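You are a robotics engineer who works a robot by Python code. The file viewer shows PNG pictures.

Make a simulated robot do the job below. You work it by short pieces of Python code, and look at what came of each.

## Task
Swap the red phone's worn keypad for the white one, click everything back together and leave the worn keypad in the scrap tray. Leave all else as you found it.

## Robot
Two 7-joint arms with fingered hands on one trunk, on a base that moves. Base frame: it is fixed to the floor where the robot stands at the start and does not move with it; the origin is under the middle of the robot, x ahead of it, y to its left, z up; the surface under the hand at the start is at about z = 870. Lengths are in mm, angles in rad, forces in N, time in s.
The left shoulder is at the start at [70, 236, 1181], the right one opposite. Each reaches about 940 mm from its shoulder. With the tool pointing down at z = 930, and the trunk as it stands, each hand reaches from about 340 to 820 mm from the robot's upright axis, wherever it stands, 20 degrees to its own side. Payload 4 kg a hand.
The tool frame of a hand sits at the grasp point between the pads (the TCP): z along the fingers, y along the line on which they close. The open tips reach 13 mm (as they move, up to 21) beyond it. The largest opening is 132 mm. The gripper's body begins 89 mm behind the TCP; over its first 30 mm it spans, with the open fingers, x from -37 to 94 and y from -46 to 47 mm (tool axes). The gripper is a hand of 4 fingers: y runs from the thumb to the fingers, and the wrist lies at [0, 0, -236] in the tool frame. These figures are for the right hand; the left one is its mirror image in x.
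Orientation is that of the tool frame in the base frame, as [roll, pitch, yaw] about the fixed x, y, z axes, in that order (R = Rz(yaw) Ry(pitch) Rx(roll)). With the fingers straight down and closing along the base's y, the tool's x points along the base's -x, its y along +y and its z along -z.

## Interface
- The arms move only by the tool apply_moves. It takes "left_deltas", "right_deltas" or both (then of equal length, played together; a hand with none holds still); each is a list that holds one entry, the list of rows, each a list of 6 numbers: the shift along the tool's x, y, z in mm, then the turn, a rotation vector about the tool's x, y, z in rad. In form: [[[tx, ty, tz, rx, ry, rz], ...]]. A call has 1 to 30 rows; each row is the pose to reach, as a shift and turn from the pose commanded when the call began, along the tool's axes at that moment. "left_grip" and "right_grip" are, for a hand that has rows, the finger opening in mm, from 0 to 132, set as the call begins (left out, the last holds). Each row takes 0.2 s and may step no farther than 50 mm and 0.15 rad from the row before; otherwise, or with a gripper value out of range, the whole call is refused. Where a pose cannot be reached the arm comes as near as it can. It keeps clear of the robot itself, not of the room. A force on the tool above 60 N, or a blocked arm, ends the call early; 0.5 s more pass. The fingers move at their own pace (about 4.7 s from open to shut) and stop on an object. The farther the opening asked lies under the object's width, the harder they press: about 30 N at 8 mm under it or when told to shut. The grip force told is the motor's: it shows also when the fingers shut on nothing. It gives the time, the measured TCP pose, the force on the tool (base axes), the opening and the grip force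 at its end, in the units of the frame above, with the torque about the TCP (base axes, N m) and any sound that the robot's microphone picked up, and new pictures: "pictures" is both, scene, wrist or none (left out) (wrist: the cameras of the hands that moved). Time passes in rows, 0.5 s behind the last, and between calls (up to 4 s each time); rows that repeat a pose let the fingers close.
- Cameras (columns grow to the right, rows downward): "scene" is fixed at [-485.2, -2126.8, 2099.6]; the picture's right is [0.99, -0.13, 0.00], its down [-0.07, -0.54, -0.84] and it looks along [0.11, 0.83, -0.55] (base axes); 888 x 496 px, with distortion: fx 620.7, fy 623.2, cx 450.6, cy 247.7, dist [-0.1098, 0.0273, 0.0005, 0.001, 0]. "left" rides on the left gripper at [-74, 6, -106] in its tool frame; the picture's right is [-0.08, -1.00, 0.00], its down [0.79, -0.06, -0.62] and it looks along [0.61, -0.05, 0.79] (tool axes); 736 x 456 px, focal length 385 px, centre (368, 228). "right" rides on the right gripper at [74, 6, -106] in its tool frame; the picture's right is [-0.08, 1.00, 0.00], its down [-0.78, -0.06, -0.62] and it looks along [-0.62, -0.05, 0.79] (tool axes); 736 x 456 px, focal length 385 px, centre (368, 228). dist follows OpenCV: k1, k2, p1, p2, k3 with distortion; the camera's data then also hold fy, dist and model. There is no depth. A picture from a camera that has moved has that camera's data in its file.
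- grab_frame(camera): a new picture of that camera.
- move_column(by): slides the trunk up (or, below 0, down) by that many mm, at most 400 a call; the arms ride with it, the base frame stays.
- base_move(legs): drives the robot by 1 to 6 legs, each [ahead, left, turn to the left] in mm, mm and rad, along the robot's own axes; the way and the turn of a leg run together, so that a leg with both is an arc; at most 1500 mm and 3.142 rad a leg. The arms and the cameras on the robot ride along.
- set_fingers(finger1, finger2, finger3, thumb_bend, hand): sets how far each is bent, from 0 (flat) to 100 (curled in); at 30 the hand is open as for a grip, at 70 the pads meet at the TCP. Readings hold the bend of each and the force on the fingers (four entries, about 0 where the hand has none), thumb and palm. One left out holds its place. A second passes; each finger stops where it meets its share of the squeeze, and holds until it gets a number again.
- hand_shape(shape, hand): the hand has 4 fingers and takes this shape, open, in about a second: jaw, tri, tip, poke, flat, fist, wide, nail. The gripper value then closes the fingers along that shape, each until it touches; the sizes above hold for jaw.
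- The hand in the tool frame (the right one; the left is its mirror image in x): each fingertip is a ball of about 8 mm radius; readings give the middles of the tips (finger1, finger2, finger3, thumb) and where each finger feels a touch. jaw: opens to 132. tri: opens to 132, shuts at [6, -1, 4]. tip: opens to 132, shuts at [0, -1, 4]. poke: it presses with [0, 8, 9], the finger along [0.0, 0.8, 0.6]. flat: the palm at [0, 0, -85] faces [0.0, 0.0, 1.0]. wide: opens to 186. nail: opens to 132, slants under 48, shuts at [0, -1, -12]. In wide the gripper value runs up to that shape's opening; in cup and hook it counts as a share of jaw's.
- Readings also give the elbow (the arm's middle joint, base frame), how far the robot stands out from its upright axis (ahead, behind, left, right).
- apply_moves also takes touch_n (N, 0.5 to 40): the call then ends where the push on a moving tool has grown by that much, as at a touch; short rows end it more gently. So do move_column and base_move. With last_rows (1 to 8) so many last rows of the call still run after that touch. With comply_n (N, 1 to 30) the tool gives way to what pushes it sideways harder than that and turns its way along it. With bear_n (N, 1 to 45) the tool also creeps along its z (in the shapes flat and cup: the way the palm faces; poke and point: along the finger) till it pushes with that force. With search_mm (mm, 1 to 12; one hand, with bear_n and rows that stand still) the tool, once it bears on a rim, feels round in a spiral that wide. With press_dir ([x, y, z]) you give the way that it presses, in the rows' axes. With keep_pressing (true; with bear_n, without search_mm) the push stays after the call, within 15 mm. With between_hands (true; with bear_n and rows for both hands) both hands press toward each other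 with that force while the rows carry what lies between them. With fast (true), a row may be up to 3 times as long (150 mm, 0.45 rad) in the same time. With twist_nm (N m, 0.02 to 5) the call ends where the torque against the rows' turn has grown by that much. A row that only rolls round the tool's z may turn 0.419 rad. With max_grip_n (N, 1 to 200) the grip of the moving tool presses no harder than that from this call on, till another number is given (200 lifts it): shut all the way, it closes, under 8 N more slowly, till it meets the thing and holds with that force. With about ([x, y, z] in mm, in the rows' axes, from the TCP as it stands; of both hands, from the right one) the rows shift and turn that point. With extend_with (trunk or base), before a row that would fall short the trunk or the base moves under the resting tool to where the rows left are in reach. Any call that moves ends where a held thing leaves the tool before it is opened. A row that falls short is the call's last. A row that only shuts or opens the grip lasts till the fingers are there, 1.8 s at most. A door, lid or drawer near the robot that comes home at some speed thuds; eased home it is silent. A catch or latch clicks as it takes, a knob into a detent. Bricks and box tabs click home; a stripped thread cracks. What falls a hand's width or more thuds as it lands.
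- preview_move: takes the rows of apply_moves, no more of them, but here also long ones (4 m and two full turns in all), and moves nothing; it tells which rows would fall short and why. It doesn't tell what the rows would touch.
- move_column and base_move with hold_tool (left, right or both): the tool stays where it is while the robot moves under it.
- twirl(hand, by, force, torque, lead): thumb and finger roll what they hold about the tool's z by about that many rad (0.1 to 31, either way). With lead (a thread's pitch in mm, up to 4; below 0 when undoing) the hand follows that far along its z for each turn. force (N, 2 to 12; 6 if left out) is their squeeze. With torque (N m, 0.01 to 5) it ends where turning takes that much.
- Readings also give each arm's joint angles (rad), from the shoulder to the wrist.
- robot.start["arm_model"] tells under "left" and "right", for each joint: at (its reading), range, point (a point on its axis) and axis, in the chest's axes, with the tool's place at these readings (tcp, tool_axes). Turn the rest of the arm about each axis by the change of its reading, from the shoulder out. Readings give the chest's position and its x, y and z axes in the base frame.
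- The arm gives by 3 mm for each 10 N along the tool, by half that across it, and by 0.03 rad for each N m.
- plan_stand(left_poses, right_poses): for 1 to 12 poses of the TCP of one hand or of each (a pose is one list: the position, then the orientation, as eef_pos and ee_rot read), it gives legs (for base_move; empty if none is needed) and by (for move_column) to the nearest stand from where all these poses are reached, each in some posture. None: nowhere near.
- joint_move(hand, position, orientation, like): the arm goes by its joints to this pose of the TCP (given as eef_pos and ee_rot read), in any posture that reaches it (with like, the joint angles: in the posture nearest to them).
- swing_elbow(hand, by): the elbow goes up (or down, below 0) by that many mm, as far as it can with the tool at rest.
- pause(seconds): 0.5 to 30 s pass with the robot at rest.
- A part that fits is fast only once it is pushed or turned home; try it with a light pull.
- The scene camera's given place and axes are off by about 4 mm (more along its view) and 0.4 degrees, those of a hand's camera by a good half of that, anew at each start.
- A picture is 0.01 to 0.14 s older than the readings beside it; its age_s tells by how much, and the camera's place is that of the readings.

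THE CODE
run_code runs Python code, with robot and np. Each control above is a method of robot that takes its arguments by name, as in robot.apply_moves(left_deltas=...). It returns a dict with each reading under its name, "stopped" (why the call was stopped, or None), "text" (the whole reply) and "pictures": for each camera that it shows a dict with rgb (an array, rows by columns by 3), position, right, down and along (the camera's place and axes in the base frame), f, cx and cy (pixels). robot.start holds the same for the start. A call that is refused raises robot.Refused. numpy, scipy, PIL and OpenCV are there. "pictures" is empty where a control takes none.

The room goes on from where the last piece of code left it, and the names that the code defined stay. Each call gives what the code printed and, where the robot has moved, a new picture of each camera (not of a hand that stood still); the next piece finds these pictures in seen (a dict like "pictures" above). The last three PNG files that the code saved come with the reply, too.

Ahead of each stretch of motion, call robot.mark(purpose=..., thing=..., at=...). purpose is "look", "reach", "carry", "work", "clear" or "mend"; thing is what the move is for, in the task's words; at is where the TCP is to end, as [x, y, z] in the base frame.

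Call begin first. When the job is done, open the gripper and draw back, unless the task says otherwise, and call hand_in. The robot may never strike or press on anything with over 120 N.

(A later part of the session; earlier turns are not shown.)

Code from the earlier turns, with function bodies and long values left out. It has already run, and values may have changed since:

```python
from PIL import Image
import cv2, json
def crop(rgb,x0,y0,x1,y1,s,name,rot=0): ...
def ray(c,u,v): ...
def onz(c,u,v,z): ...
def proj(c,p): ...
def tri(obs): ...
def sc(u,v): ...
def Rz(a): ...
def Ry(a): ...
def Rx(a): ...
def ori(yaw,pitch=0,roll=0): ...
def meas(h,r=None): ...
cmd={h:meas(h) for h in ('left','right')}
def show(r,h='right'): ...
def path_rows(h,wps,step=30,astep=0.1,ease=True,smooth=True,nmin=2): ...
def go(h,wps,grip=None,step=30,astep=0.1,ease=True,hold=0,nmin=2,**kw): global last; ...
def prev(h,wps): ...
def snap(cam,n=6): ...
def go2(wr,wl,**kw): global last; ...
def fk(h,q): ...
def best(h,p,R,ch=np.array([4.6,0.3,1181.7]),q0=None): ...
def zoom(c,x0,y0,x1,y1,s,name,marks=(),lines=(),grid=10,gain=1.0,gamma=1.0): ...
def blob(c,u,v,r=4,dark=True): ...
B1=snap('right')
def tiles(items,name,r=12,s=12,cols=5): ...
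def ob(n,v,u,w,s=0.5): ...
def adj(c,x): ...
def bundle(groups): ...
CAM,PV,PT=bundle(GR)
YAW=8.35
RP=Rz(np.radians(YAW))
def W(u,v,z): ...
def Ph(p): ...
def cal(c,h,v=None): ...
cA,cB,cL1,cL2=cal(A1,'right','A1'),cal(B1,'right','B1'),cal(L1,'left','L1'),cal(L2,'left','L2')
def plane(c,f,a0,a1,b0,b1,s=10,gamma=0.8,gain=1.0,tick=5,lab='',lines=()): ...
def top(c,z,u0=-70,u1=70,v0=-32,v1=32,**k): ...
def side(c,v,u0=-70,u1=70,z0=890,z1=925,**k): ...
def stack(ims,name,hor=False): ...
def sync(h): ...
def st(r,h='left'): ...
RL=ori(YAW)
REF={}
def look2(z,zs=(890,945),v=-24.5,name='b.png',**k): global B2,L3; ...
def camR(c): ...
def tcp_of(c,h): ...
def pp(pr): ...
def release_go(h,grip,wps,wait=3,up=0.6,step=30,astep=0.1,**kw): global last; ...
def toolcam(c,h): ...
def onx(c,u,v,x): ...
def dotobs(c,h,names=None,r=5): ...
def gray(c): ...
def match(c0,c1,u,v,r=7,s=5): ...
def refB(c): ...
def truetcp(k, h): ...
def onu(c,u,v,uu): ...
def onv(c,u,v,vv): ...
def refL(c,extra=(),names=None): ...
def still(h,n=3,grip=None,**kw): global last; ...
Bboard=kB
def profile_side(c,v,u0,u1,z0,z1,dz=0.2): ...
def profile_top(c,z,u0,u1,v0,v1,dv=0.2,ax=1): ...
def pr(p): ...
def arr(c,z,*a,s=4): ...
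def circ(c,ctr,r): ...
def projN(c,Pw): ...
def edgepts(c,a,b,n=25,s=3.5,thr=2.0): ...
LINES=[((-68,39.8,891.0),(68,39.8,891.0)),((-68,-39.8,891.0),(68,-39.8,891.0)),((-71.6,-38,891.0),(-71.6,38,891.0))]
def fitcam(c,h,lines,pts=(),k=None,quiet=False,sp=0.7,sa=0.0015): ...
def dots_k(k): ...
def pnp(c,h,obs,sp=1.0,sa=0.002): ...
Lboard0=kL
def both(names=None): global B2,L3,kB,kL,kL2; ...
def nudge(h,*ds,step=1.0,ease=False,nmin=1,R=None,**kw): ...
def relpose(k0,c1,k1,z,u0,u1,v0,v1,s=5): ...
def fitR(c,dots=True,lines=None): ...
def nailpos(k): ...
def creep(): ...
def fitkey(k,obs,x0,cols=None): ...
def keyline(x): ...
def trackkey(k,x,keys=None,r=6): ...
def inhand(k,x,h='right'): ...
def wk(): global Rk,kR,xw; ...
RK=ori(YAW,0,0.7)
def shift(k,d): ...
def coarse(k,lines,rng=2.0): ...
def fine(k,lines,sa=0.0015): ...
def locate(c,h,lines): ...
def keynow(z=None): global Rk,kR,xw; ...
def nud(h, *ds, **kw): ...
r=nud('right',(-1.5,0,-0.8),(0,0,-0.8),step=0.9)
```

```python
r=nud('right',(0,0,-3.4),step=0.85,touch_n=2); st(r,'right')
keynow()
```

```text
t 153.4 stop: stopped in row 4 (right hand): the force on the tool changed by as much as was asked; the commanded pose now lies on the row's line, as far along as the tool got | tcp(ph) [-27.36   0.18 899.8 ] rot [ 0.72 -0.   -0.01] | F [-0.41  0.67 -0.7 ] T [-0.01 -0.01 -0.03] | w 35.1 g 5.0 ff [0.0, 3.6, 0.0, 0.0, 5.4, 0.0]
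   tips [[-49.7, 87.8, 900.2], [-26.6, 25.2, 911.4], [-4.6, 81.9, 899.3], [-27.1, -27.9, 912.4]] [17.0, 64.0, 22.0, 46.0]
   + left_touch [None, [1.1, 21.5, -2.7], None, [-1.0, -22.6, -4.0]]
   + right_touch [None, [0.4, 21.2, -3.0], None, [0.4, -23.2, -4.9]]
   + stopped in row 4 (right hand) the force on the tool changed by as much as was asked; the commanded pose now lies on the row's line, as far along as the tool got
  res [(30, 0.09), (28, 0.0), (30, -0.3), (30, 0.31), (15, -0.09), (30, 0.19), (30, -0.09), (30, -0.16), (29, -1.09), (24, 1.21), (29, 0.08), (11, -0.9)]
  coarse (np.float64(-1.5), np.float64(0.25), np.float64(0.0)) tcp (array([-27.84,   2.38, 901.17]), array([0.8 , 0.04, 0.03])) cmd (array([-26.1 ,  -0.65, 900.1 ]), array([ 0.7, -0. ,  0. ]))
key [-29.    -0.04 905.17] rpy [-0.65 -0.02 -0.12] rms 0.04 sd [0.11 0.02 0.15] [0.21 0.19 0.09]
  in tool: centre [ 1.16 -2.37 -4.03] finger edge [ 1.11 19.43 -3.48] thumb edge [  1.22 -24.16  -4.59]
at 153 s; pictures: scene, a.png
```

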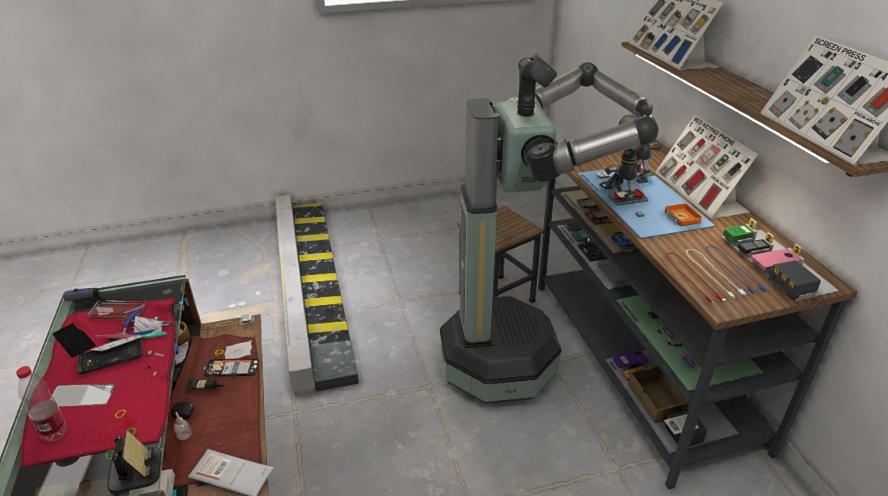

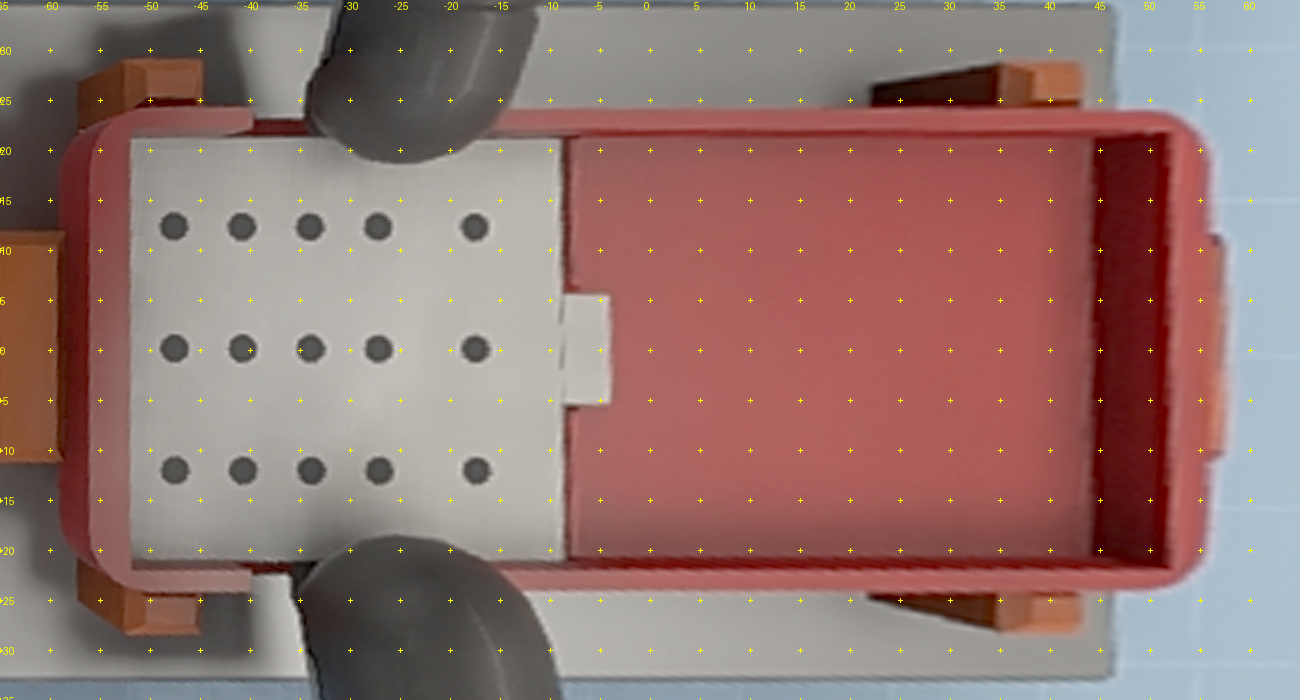

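```python
p=Ph(cmd['right'][0])
robot.mark(purpose='clear',thing="white keypad",at=W(p[0],p[1]-2,926).tolist())
r=release_go('right',45,[(W(p[0],p[1]-.5,910),RK,5),(W(p[0],p[1]-2,926),RK,10)],wait=3,up=0); st(r,'right')
keynow(905)
creep()
```

```text
t 156.4 stop: None | tcp(ph) [-27.7  -2.1 925.1] rot [ 0.72 -0.   -0.01] | F [-0.45 -0.34 -0.3 ] T [0.02 0.02 0.03] | w 42.6 g 0.0 ff [0.0, 0.1, 0.1, 0.1, 0.0, 0.0]
   tips [[-50.5, 98.7, 937.8], [-27.4, 27.1, 936.7], [-5.2, 98.9, 937.2], [-27.4, -33.7, 937.5]] [2.0, 60.0, 2.0, 42.0]
   + left_touch [None, [0.9, 20.5, -3.5], None, [-0.5, -21.6, -3.2]]
  res [(30, -0.04), (29, -0.08), (30, -0.26), (30, 0.31), (28, -0.1), (30, 0.28), (30, -0.05), (30, -0.11), (18, -1.36), (28, 0.92), (30, -0.01), (18, -1.03)]
  coarse (np.float64(-0.5), np.float64(0.0), np.float64(0.0)) tcp (array([-27.48,   0.13, 927.3 ]), array([0.62, 0.03, 0.1 ])) cmd (array([-26.1 ,  -2.65, 926.  ]), array([ 0.7, -0. ,  0. ]))
key [-28.91  -0.21 904.84] rpy [-0.04 -0.17  0.03] rms 0.05 sd [0.12 0.02 0.22] [0.29 0.28 0.1 ]
  in tool: centre [ 1.42 -0.58 22.45] finger edge [ 1.39 21.22 22.7 ] thumb edge [  1.44 -22.38  22.2 ]
creep [('can', [-0.68, -0.48, 0.94]), ('can2', [-1.08, -0.5, 0.99]), ('end', [-0.61, 0.18, 0.98])]
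at 156 s; pictures: scene, right, a.png
```

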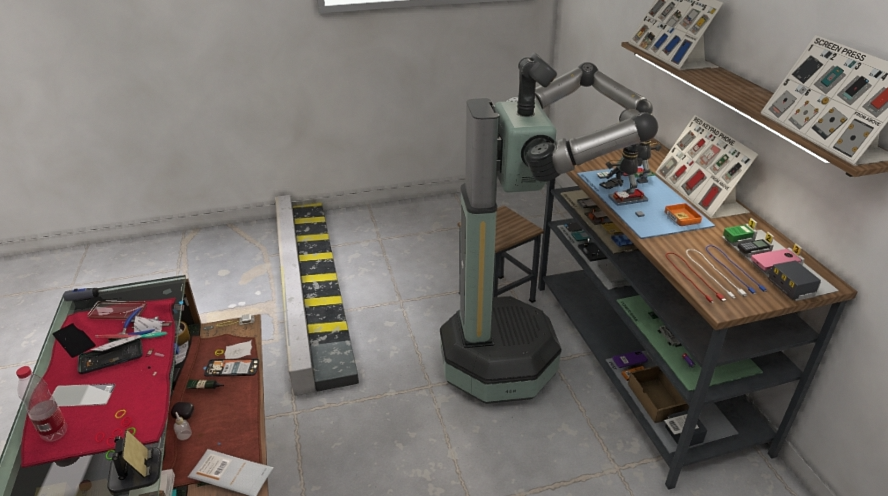

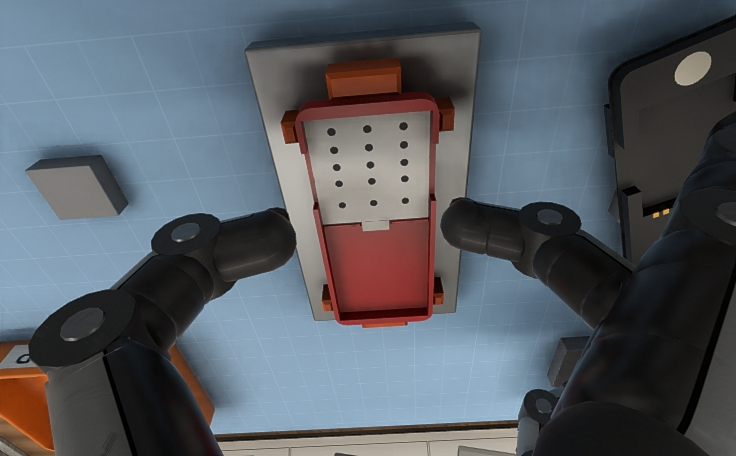

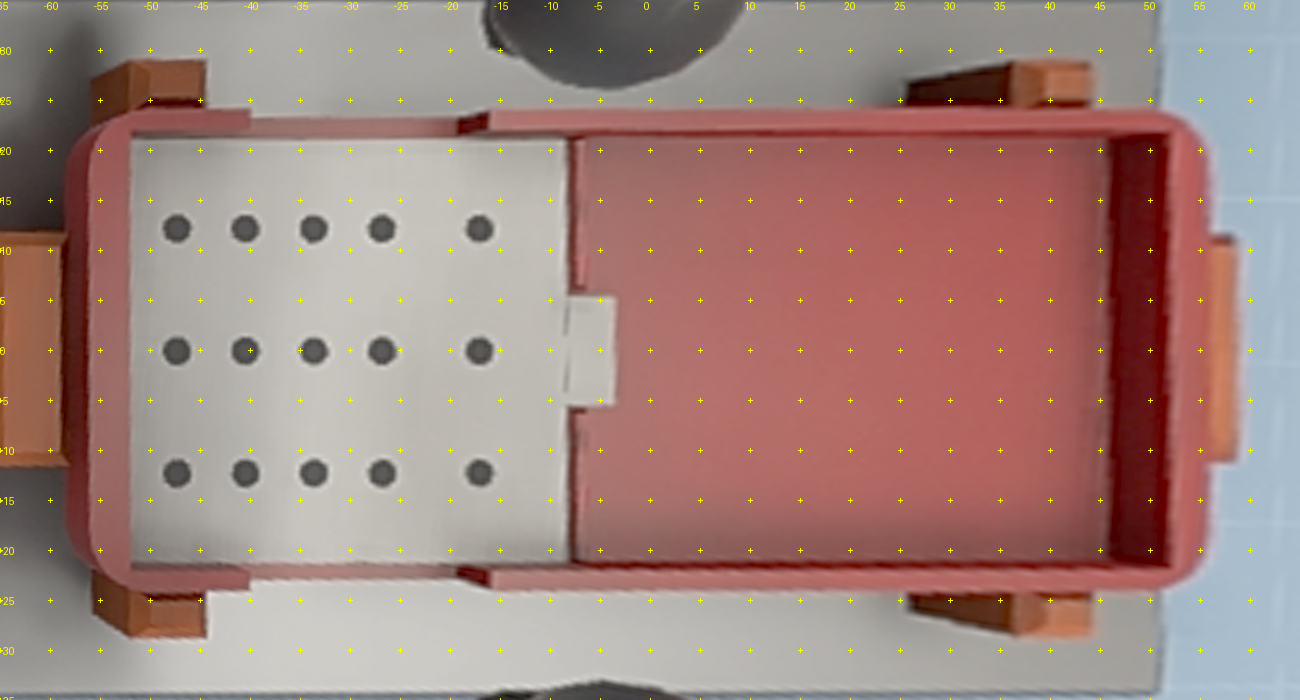

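```python
robot.mark(purpose='carry',thing="circuit board",at=W(-28.7,-1.8,902).tolist())
RB=ori(YAW,1.0)
wr=[(W(-24,-20,948),RK,14),(W(-7,-143,957),ori(98.3,22))]
wl=[(W(98,112,923),RL,6),(W(-22,4,923),RB,16),(W(-29.5,-1.8,918),RB,7),(W(-29.5,-1.8,910),RB,5)]
print(go2(wr,wl,preview=True))
r=go2(wr,wl,right_grip=132); st(r,'left')
B2=snap('right',3);L3=snap('left',3)
def refB(c):
    k=cal(c,'right');o=[]
    # warp the first view onto this one's orientation, then match static corners
    pts=[PT[n] for n in('plNR','plFR','matNL','matFL','cFR','cNL','cNR')]+[onz(cB,466,280,877.5),onz(cB,457,305,877.5),onz(cB,261,200,877.5),onz(cB,475,186,877.5),onz(cB,294,221.5,891.2),onz(cB,444,212,891.2),onz(cB,432,213,891.2),onz(cB,306,221,891.2),onz(cB,463,225,891.2),onz(cB,279.5,236,891.2)]
    g0,g1=gray(B1),gray(c)
    for p in pts:
        a=proj(cB,p);b=proj(k,p);r_,s=6,6
        t=cv2.getRectSubPix(g0,(2*r_+1,2*r_+1),(a[0]-.5,a[1]-.5));A=cv2.getRectSubPix(g1,(2*(r_+s)+1,)*2,(b[0]-.5,b[1]-.5))
        m=cv2.matchTemplate(A,t,cv2.TM_CCOEFF_NORMED);j,i=np.unravel_index(m.argmax(),m.shape)
        if 0<i<2*s and 0<j<2*s and m.max()>0.9:
            f=lambda a,b,c:0.5*(a-c)/(a-2*b+c)
            o.append((p,b[0]+i-s+f(*m[j,i-1:i+2]),b[1]+j-s+f(*m[j-1:j+2,i]),.2))
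    k=pnp(c,'right',o)
    print('  refB',len(o),np.median([np.linalg.norm(proj(k,p)-[u,v]) for p,u,v,s in o]).round(2))
    return k
kB=refB(B2);print(pp(truetcp(kB,'right')))
# board texture from its seated picture
SHL=[((-14,s*24.1,908),(25,s*24.1,908)) for s in(1,-1)]+[((-56,-17,908),(-56,17,908)),((-52,-20,908),(-52,20,908))]
PLL=[((-68,39.8,891.0),(30,39.8,891.0)),((-68,-39.8,891.0),(30,-39.8,891.0)),LINES[2],LINES[3]]
kb0=fine(coarse(Lboard0,SHL+PLL,1.5)[0],SHL+PLL);print(pp(truetcp(kb0,'left')))
kg=fine(coarse(REF['board']['L'],SHL+PLL,1.5)[0],SHL+PLL);print('grasp',pp(truetcp(kg,'left')))
kg2=fine(coarse(REF['board']['L'],PLL,1.5)[0],PLL);print('grasp',pp(truetcp(kg2,'left')))
kL=locate(L3,'left',PLL)
stack([top(kL,913,-60,35,-35,35,s=10,gamma=0.5),side(kB,-21.8,-65,65,890,935,s=10,gamma=0.6)],'a.png')
```

```text
every row is in reach
left fingertips at the last pose, as now bent (base frame): [[495.0, 74.0, 907.0], [480.0, 20.0, 921.0], [450.0, 68.0, 906.0], [488.0, -34.0, 922.0]]
right fingertips at the last pose, as now bent (base frame): [[429.0, -183.0, 957.0], [496.0, -152.0, 965.0], [423.0, -141.0, 974.0], [558.0, -144.0, 967.0]]
t 162.0 stop: None | tcp(ph) [-28.14  -0.32 908.5 ] rot [-0.15 -0.75  0.22] | F [-0.03  0.51  0.2 ] T [-0.03  0.02  0.  ] | w 34.9 g 6.3 ff [0.1, 4.9, 0.0, 0.0, 5.0, 0.1]
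   tips [[-5.8, 77.7, 905.5], [-27.6, 26.5, 918.1], [-51.8, 77.7, 904.0], [-28.2, -28.3, 921.0]] [26.0, 63.0, 27.0, 46.0]
   + left_touch [None, [1.1, 22.5, -2.8], None, [-0.1, -21.7, -3.4]]
  refB 16 0.25
(array([  -8.59, -143.52,  957.1 ]), array([ 17.22, -17.58,  88.48]))
  res [(30, -0.09), (30, -0.18), (26, 0.13), (30, -0.47), (22, 0.21), (21, 1.02), (24, 0.68), (21, -0.12)]
(array([-27.87,   0.06, 920.9 ]), array([1.78, 0.09, 0.06]))
  res [(30, -0.14), (30, -0.02), (30, 0.11), (30, -0.3), (27, 0.21), (16, -0.01), (14, 1.1), (20, -0.35)]
grasp (array([-28.55,  -1.34, 899.7 ]), array([0.02, 0.36, 0.01]))
  res [(26, 0.01), (18, -0.08), (14, 0.33), (19, 0.26)]
grasp (array([-28.02,  -1.36, 899.65]), array([ 0.02,  0.43, -0.01]))
  res [(22, 0.01), (22, 0.03), (30, 0.15), (14, 1.32)]
  coarse (np.float64(1.0), np.float64(0.0), np.float64(-1.5)) tcp (array([-27.6 ,  -1.09, 907.43]), array([-0.11, -0.68,  0.19])) cmd (array([-29.5,  -1.8, 910. ]), array([ 0., -1., -0.]))
at 162 s; pictures: scene, right, left, a.png
```

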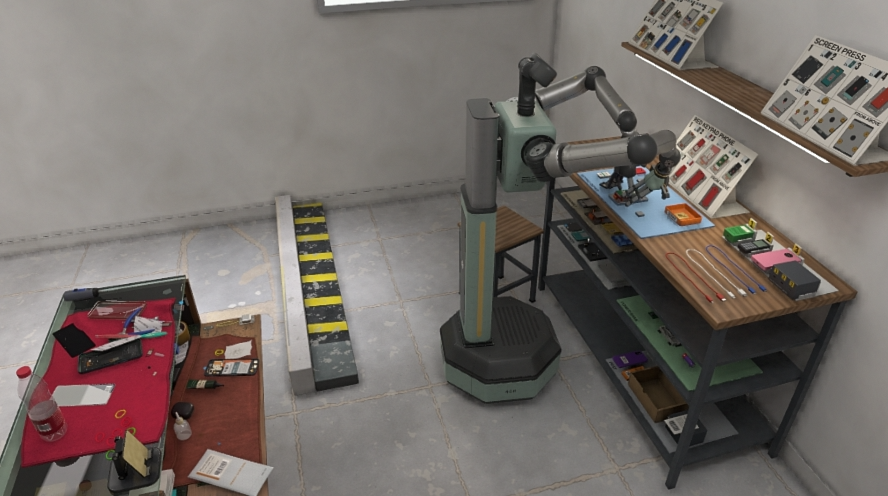

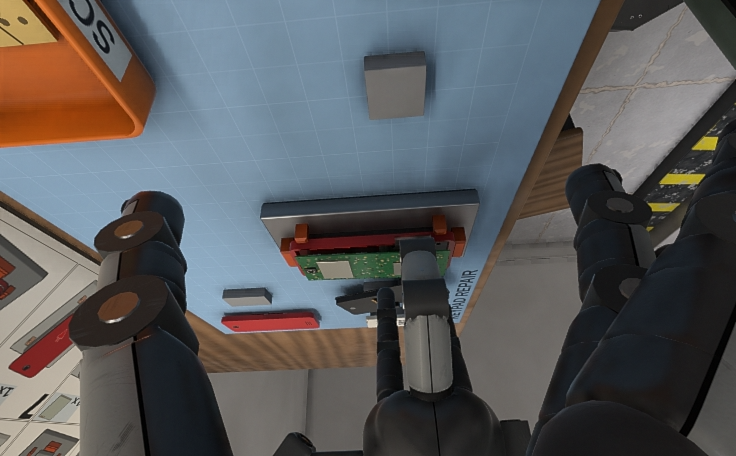

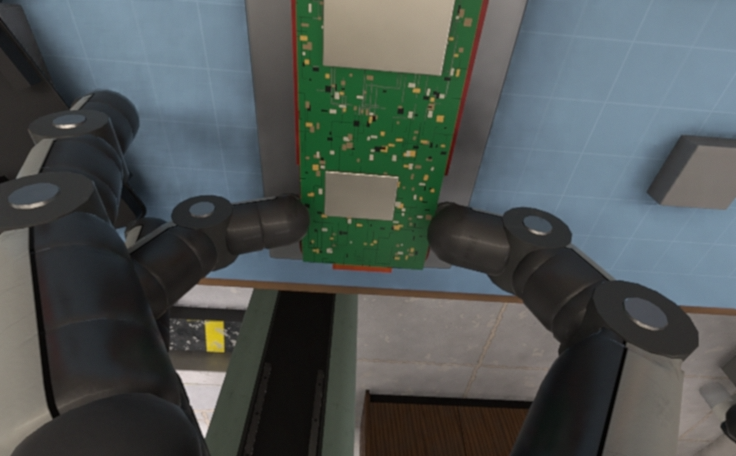

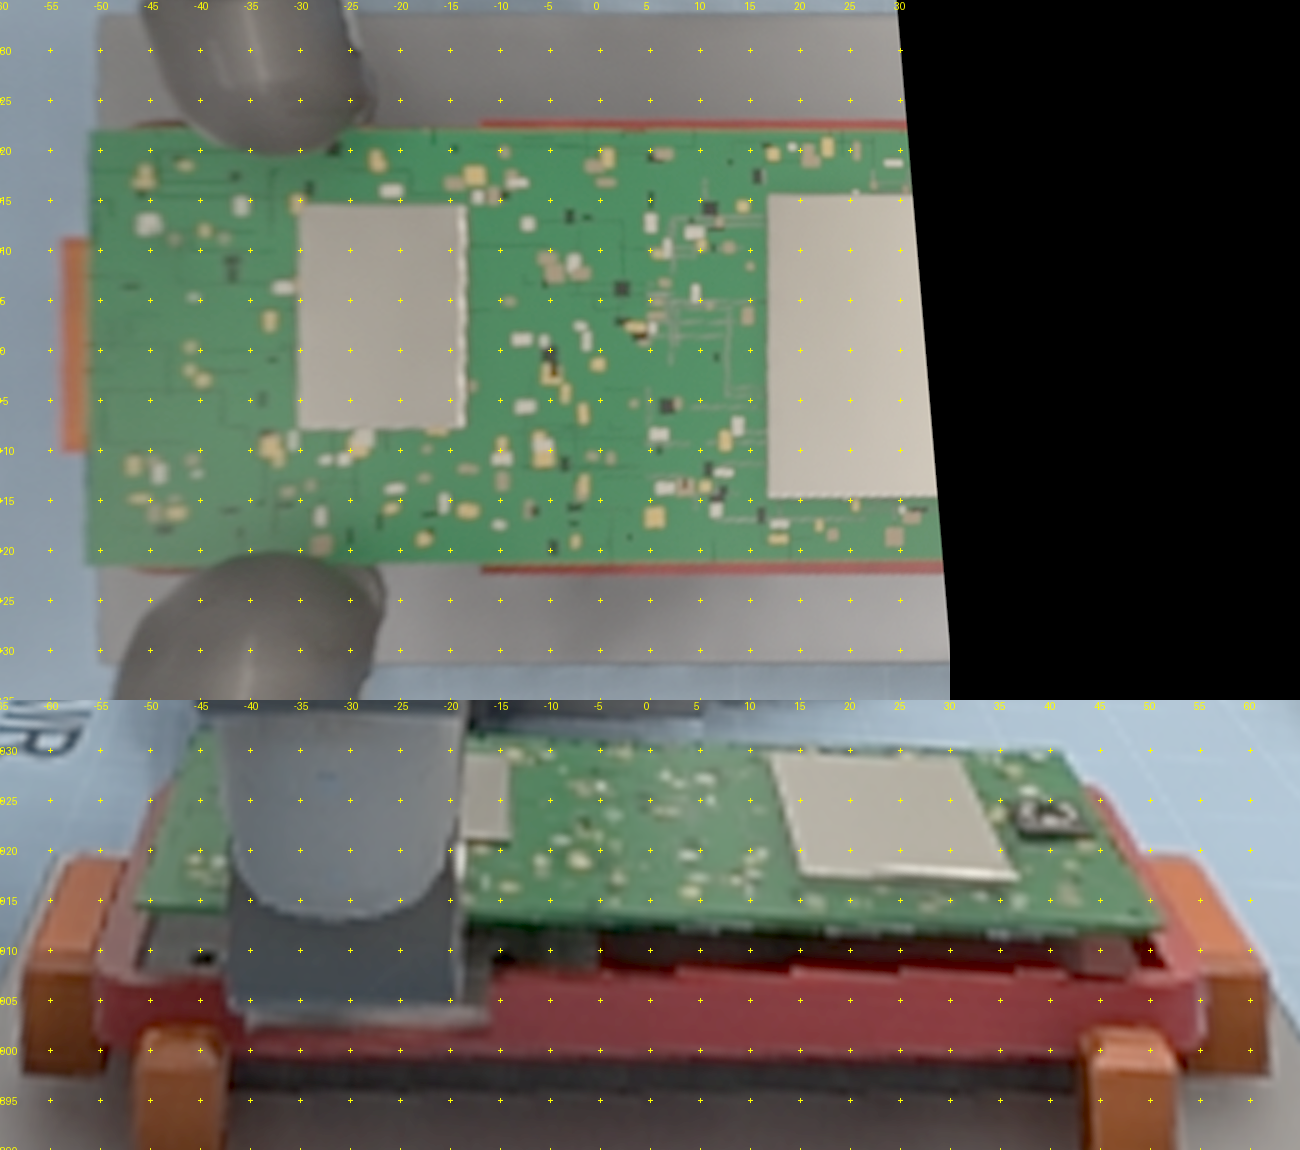

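```python
RB=ori(YAW-0.2,1.0)
r=nud('left',(-0.5,-0.3,-2.0),(0,0,-3.1),step=1.1,R=RB,touch_n=2); st(r)
def lookL(z,v=-21.8,lines=None,u0=-60,u1=35):
    global B2,L3,kB,kL
    B2=snap('right',3);L3=snap('left',3);kB=refB(B2);kL=locate(L3,'left',lines or PLL)
    stack([top(kL,z,u0,u1,-35,35,s=10,gamma=0.5),side(kB,v,-65,65,890,935,s=10,gamma=0.6)],'a.png')
lookL(908,lines=PLL+SHL[:2])
```

```text
t 163.4 stop: None | tcp(ph) [-29.67  -0.4  905.2 ] rot [-0.15 -0.75  0.22] | F [ 0.42 -0.57 -0.3 ] T [-0.   -0.02 -0.03] | w 35.7 g 6.2 ff [0.0, 5.8, 0.0, 0.1, 6.0, 0.0]
   tips [[-7.3, 77.6, 902.2], [-29.1, 26.4, 914.8], [-53.3, 77.6, 900.7], [-29.7, -28.4, 917.7]] [26.0, 63.0, 27.0, 46.0]
   + left_touch [None, [0.7, 22.1, -2.7], None, [-1.4, -21.0, -2.7]]
  refB 16 0.23
  res [(24, 0.21), (25, -0.2), (30, 0.27), (21, 0.43), (30, -0.09), (30, 0.15)]
  coarse (np.float64(0.25), np.float64(0.0), np.float64(0.0)) tcp (array([-28.3 ,  -0.83, 903.47]), array([-0.26, -0.7 ,  0.07])) cmd (array([-30. ,  -2.1, 904.9]), array([-0. , -1. , -0.2]))
at 163 s; pictures: scene, left, a.png
```

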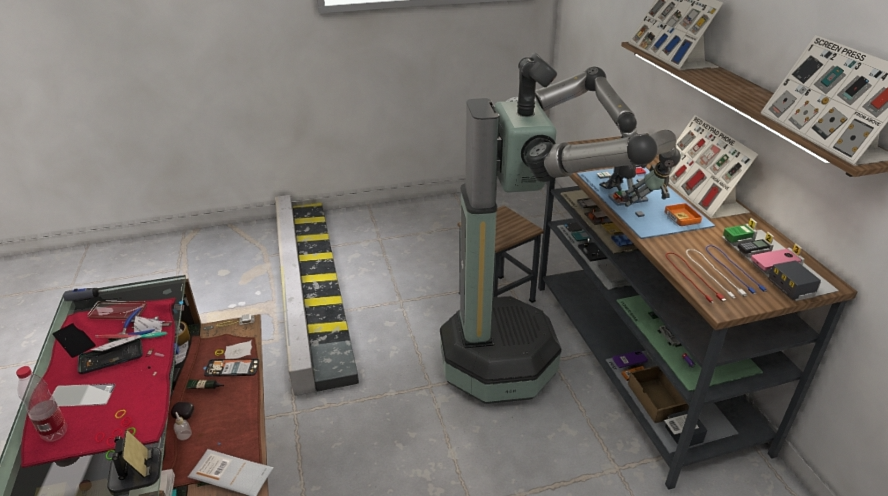

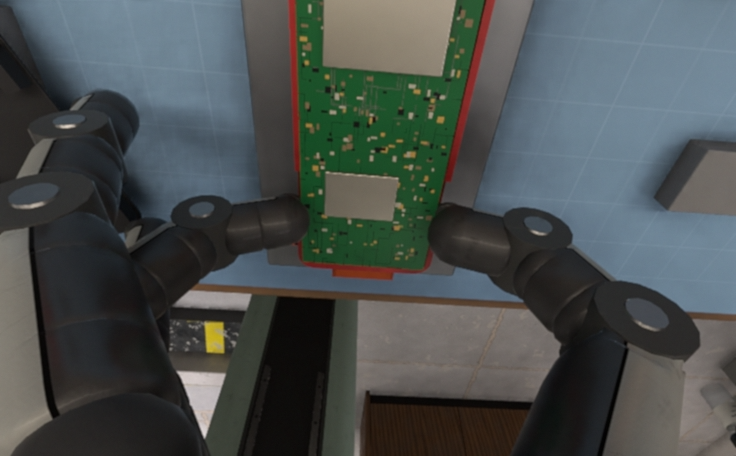

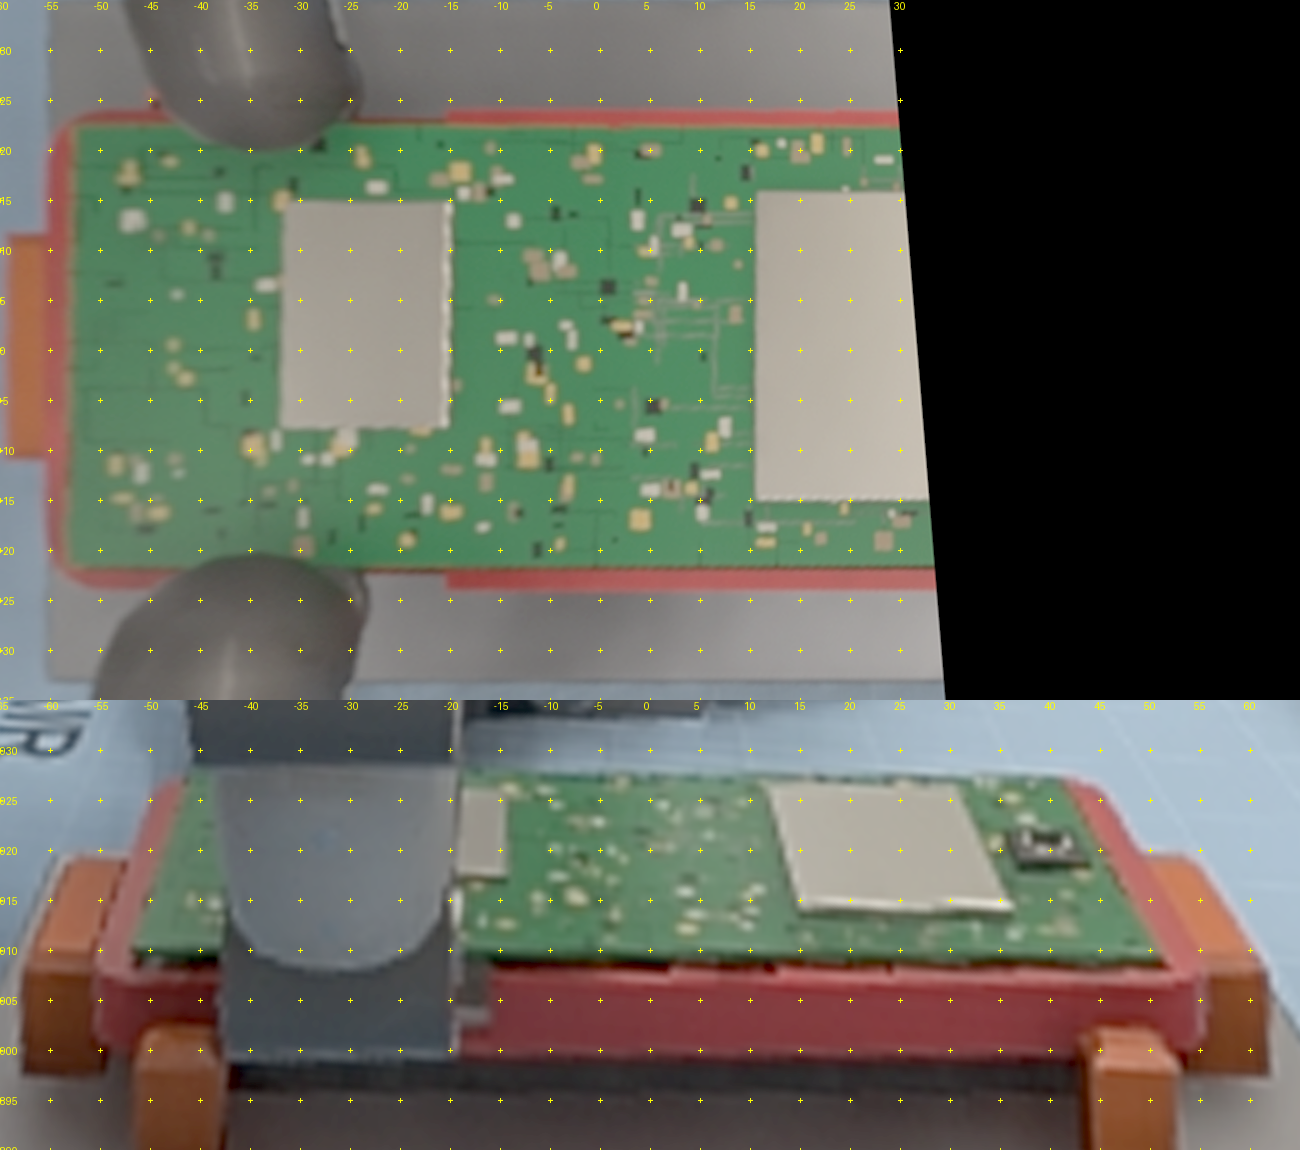

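```python
r=nud('left',(0.2,-0.65,-0.3),(0,0,-1.5),step=0.75,touch_n=2); st(r)
lookL(908,lines=PLL+SHL[:2])
```

```text
t 164.3 stop: None | tcp(ph) [-27.82  -1.58 904.1 ] rot [-0.15 -0.75  0.22] | F [-0.01  0.61  0.4 ] T [-0.02  0.02  0.02] | w 35.4 g 6.0 ff [0.1, 6.1, 0.1, 0.0, 5.5, 0.0]
   tips [[-5.5, 76.4, 901.1], [-27.3, 25.3, 913.7], [-51.5, 76.4, 899.6], [-27.9, -29.5, 916.6]] [26.0, 63.0, 27.0, 46.0]
   + left_touch [None, [-0.6, 22.0, -2.6], None, [0.0, -22.3, -4.0]]
  refB 16 0.26
  res [(28, 0.21), (20, -0.11), (30, 0.38), (21, 0.71), (30, -0.19), (30, -0.01)]
  coarse (np.float64(-0.75), np.float64(-0.75), np.float64(-0.5)) tcp (array([-28.3 ,  -1.95, 901.84]), array([-0.13, -0.72,  0.11])) cmd (array([-29.8 ,  -2.75, 903.1 ]), array([-0. , -1. , -0.2]))
at 164 s; pictures: scene, a.png
```

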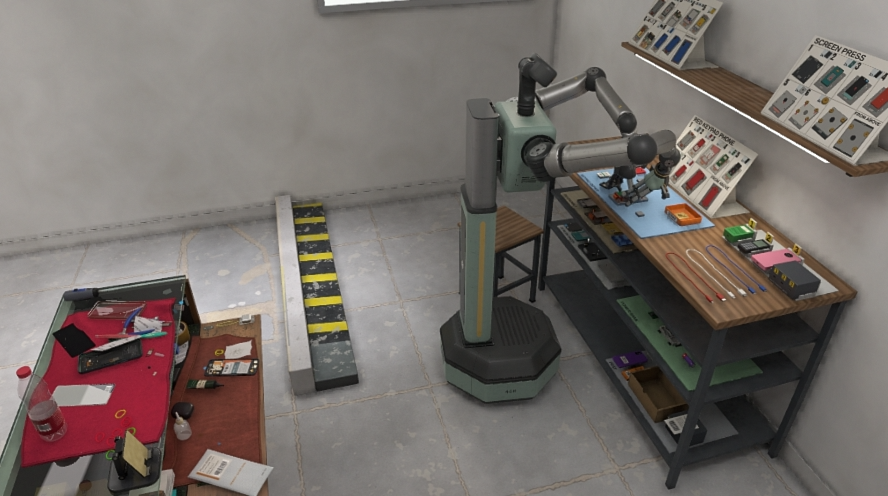

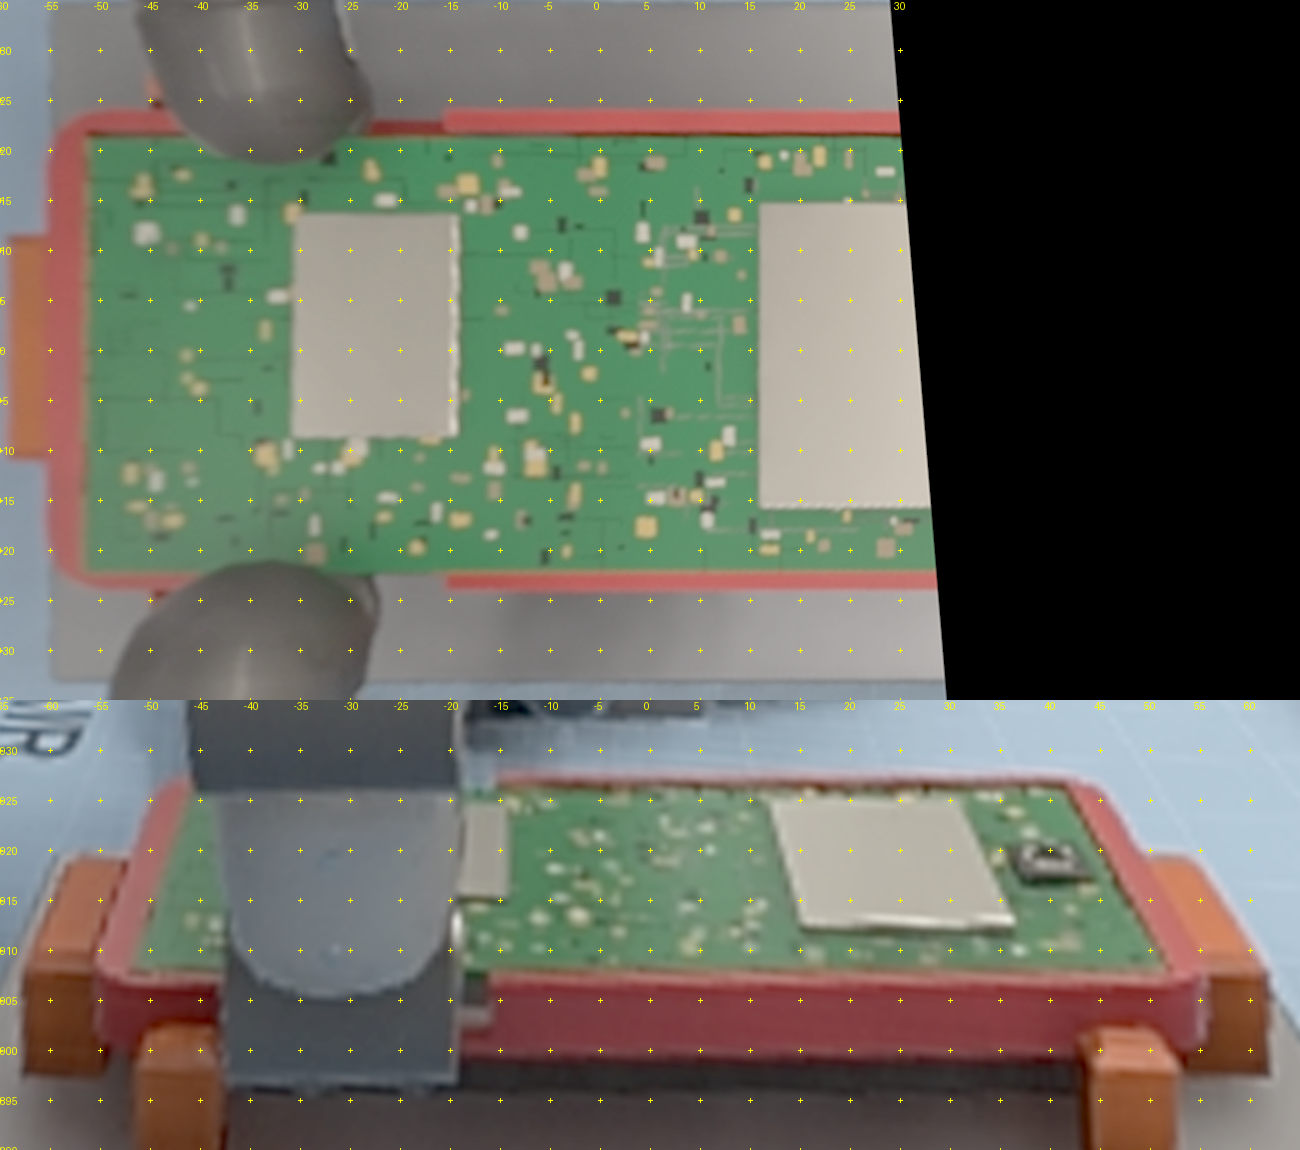

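```python
r=nud('left',(0,0.3,-2.0),step=0.7,touch_n=2); st(r)
p=Ph(cmd['left'][0])
robot.mark(purpose='clear',thing="circuit board",at=W(-22,2,928).tolist())
r=release_go('left',45,[(W(p[0],p[1],912),RB,5),(W(-22,2,928),RL,10)],wait=3,up=0); st(r)
lookL(905.5,lines=PLL+SHL)
stack([side(Bboard,-21.8,-65,65,895,935,s=10,gamma=0.6,lab='as found'),side(kB,-21.8,-65,65,895,935,s=10,gamma=0.6,lab='now')],'b.png')
```

```text
t 165.7 stop: stopped in row 3 (left hand): the force on the tool changed by as much as was asked; the commanded pose now lies on the row's line, as far along as the tool got | tcp(ph) [-29.28  -1.16 901.5 ] rot [-0.15 -0.75  0.22] | F [-0.07 -0.49  0.  ] T [ 0.01  0.01 -0.03] | w 35.4 g 5.7 ff [0.0, 5.9, 0.1, 0.0, 5.9, 0.0]
   tips [[-6.9, 76.8, 898.5], [-29.5, 24.7, 912.9], [-52.9, 76.8, 897.0], [-29.3, -29.1, 914.0]] [26.0, 63.0, 27.0, 46.0]
   + left_touch [None, [1.4, 22.6, -2.7], None, [-1.0, -21.7, -3.4]]
   + stopped in row 3 (left hand) the force on the tool changed by as much as was asked; the commanded pose now lies on the row's line, as far along as the tool got
t 168.8 stop: None | tcp(ph) [-21.32   2.83 931.  ] rot [0.26 0.4  0.22] | F [ 0.29 -0.75  0.4 ] T [-0.02  0.04 -0.02] | w 43.1 g 0.1 ff [0.0, 0.0, 0.0, 0.0, 0.1, 0.0]
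   tips [[1.5, 102.0, 940.8], [-21.8, 32.9, 942.1], [-44.3, 105.0, 942.9], [-21.1, -29.5, 942.8]] [3.0, 60.0, 1.0, 42.0]
  refB 17 0.22
  res [(27, 0.27), (27, 0.75), (30, 0.57), (25, 0.04), (30, -0.11), (30, -0.16), (27, 0.26), (30, -0.39)]
  coarse (np.float64(0.5), np.float64(0.0), np.float64(0.0)) tcp (array([-21.07,   2.54, 929.18]), array([0.18, 0.38, 0.26])) cmd (array([-22.,   2., 928.]), array([0., 0., 0.]))
at 169 s; pictures: scene, left, a.png, b.png
```

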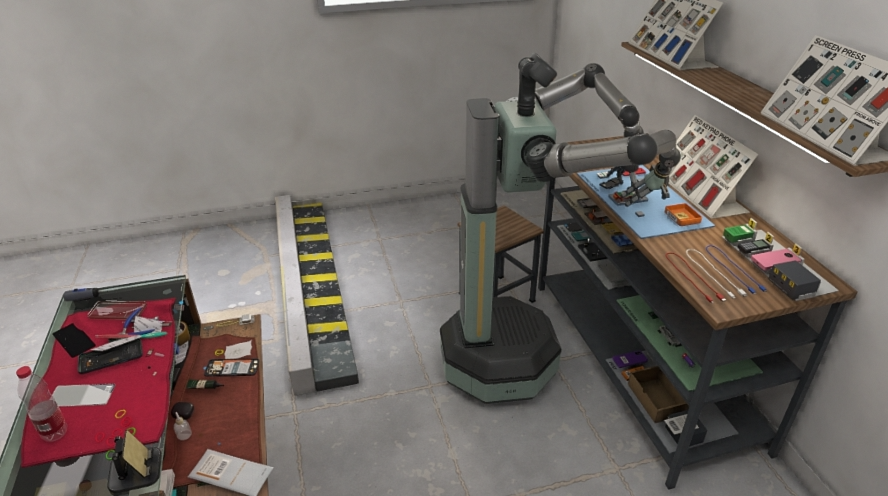

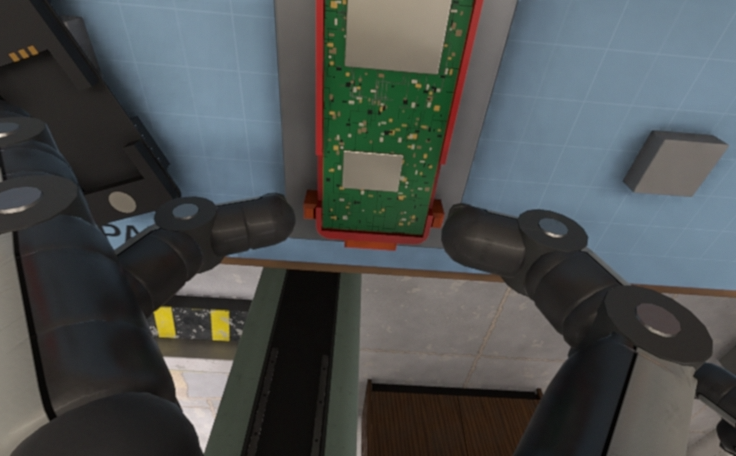

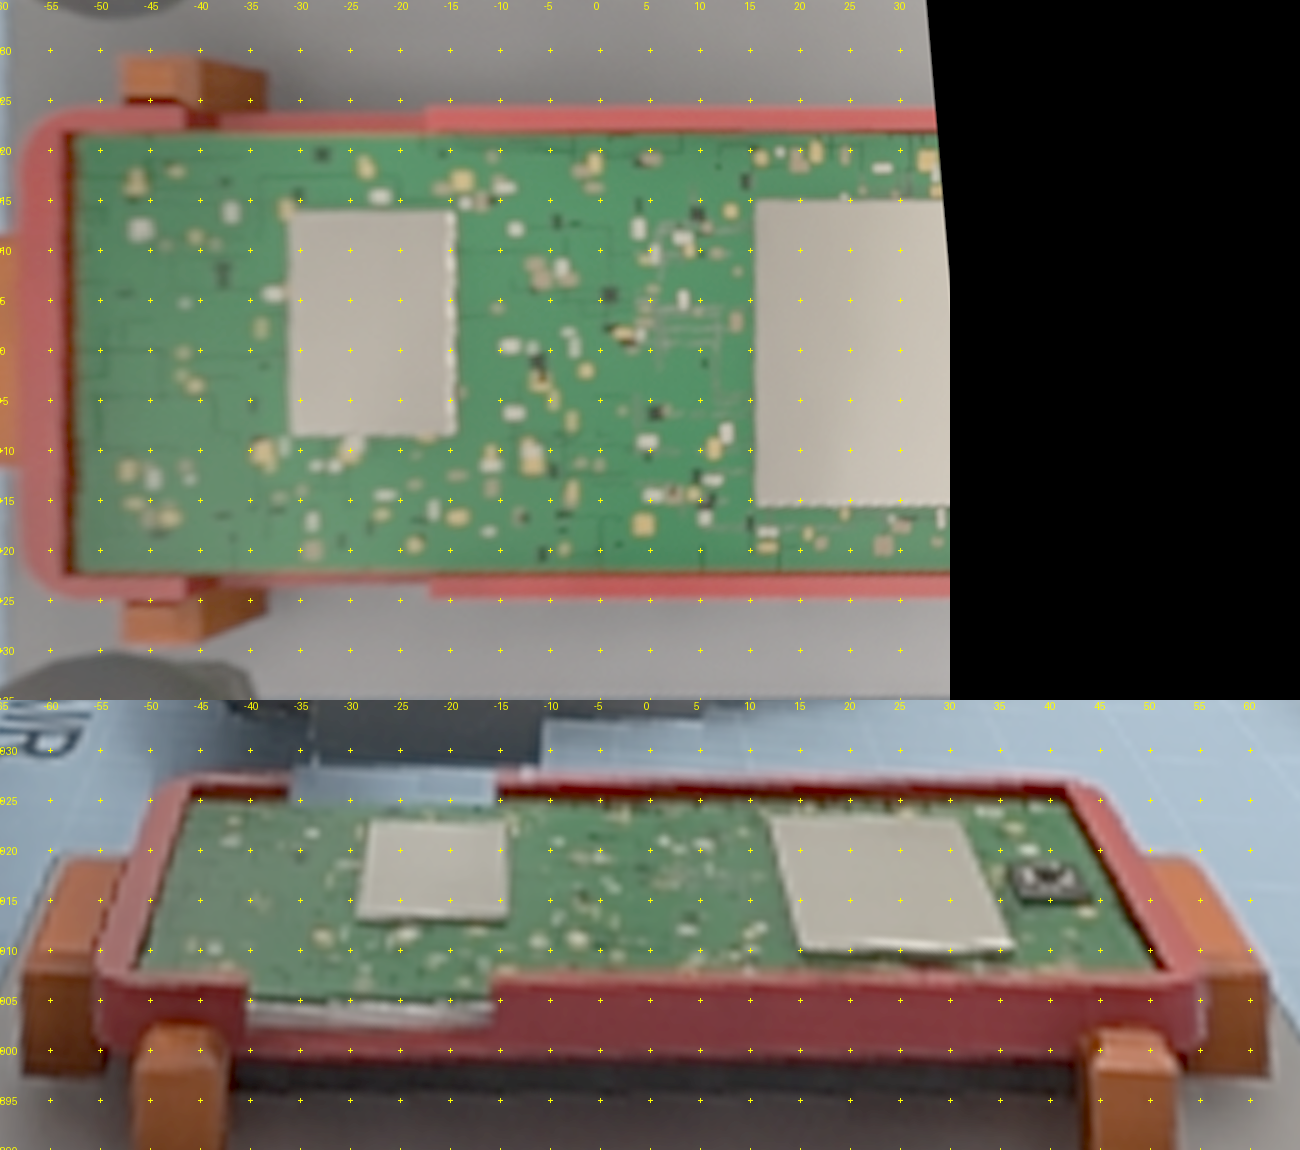

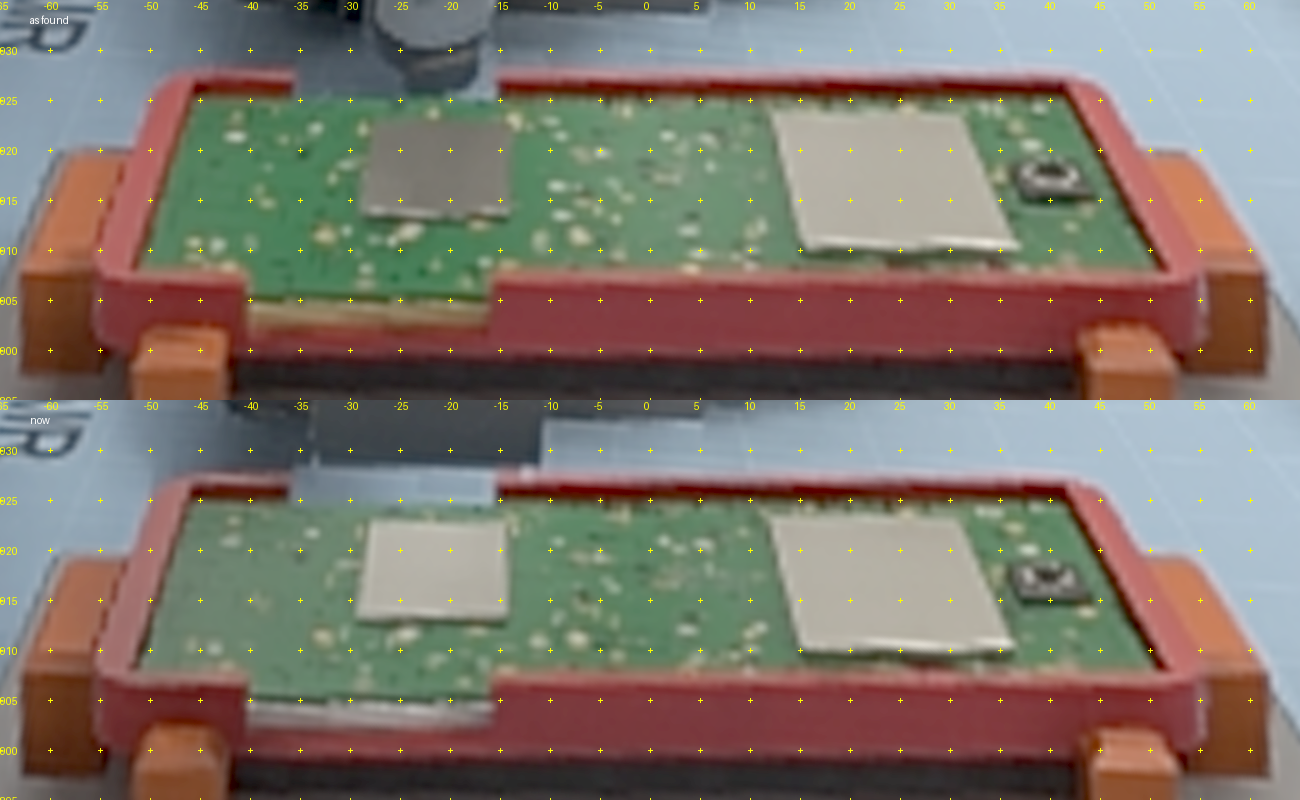

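```python
print(cmd['left'], meas('left'))
```

```text
(array([490.44,  -2.72, 928.  ]), array([[-0.99, -0.15,  0.  ],
       [-0.15,  0.99,  0.  ],
       [ 0.  ,  0.  , -1.  ]])) (array([491. ,  -1.8, 931. ]), array([[-0.99, -0.15, -0.01],
       [-0.15,  0.99,  0.  ],
       [ 0.01,  0.  , -1.  ]]))
at 169 s; pictures: none, as the robot has not moved
```

```python
print(CAM)
L=snap('left',3);B=snap('right',3);S=snap('scene',2)
Image.fromarray(L['rgb']).save('a.png');Image.fromarray(B['rgb']).save('b.png');Image.fromarray(REF['frame']['L']['rgb']).save('c.png')
```

```text
{'right': array([ 0.43,  0.66,  1.2 ,  0.  , -0.  , -0.  ]), 'left': array([-0.66,  0.8 , -0.05, -0.  , -0.  , -0.  ])}
at 169 s; pictures: a.png, b.png, c.png
```

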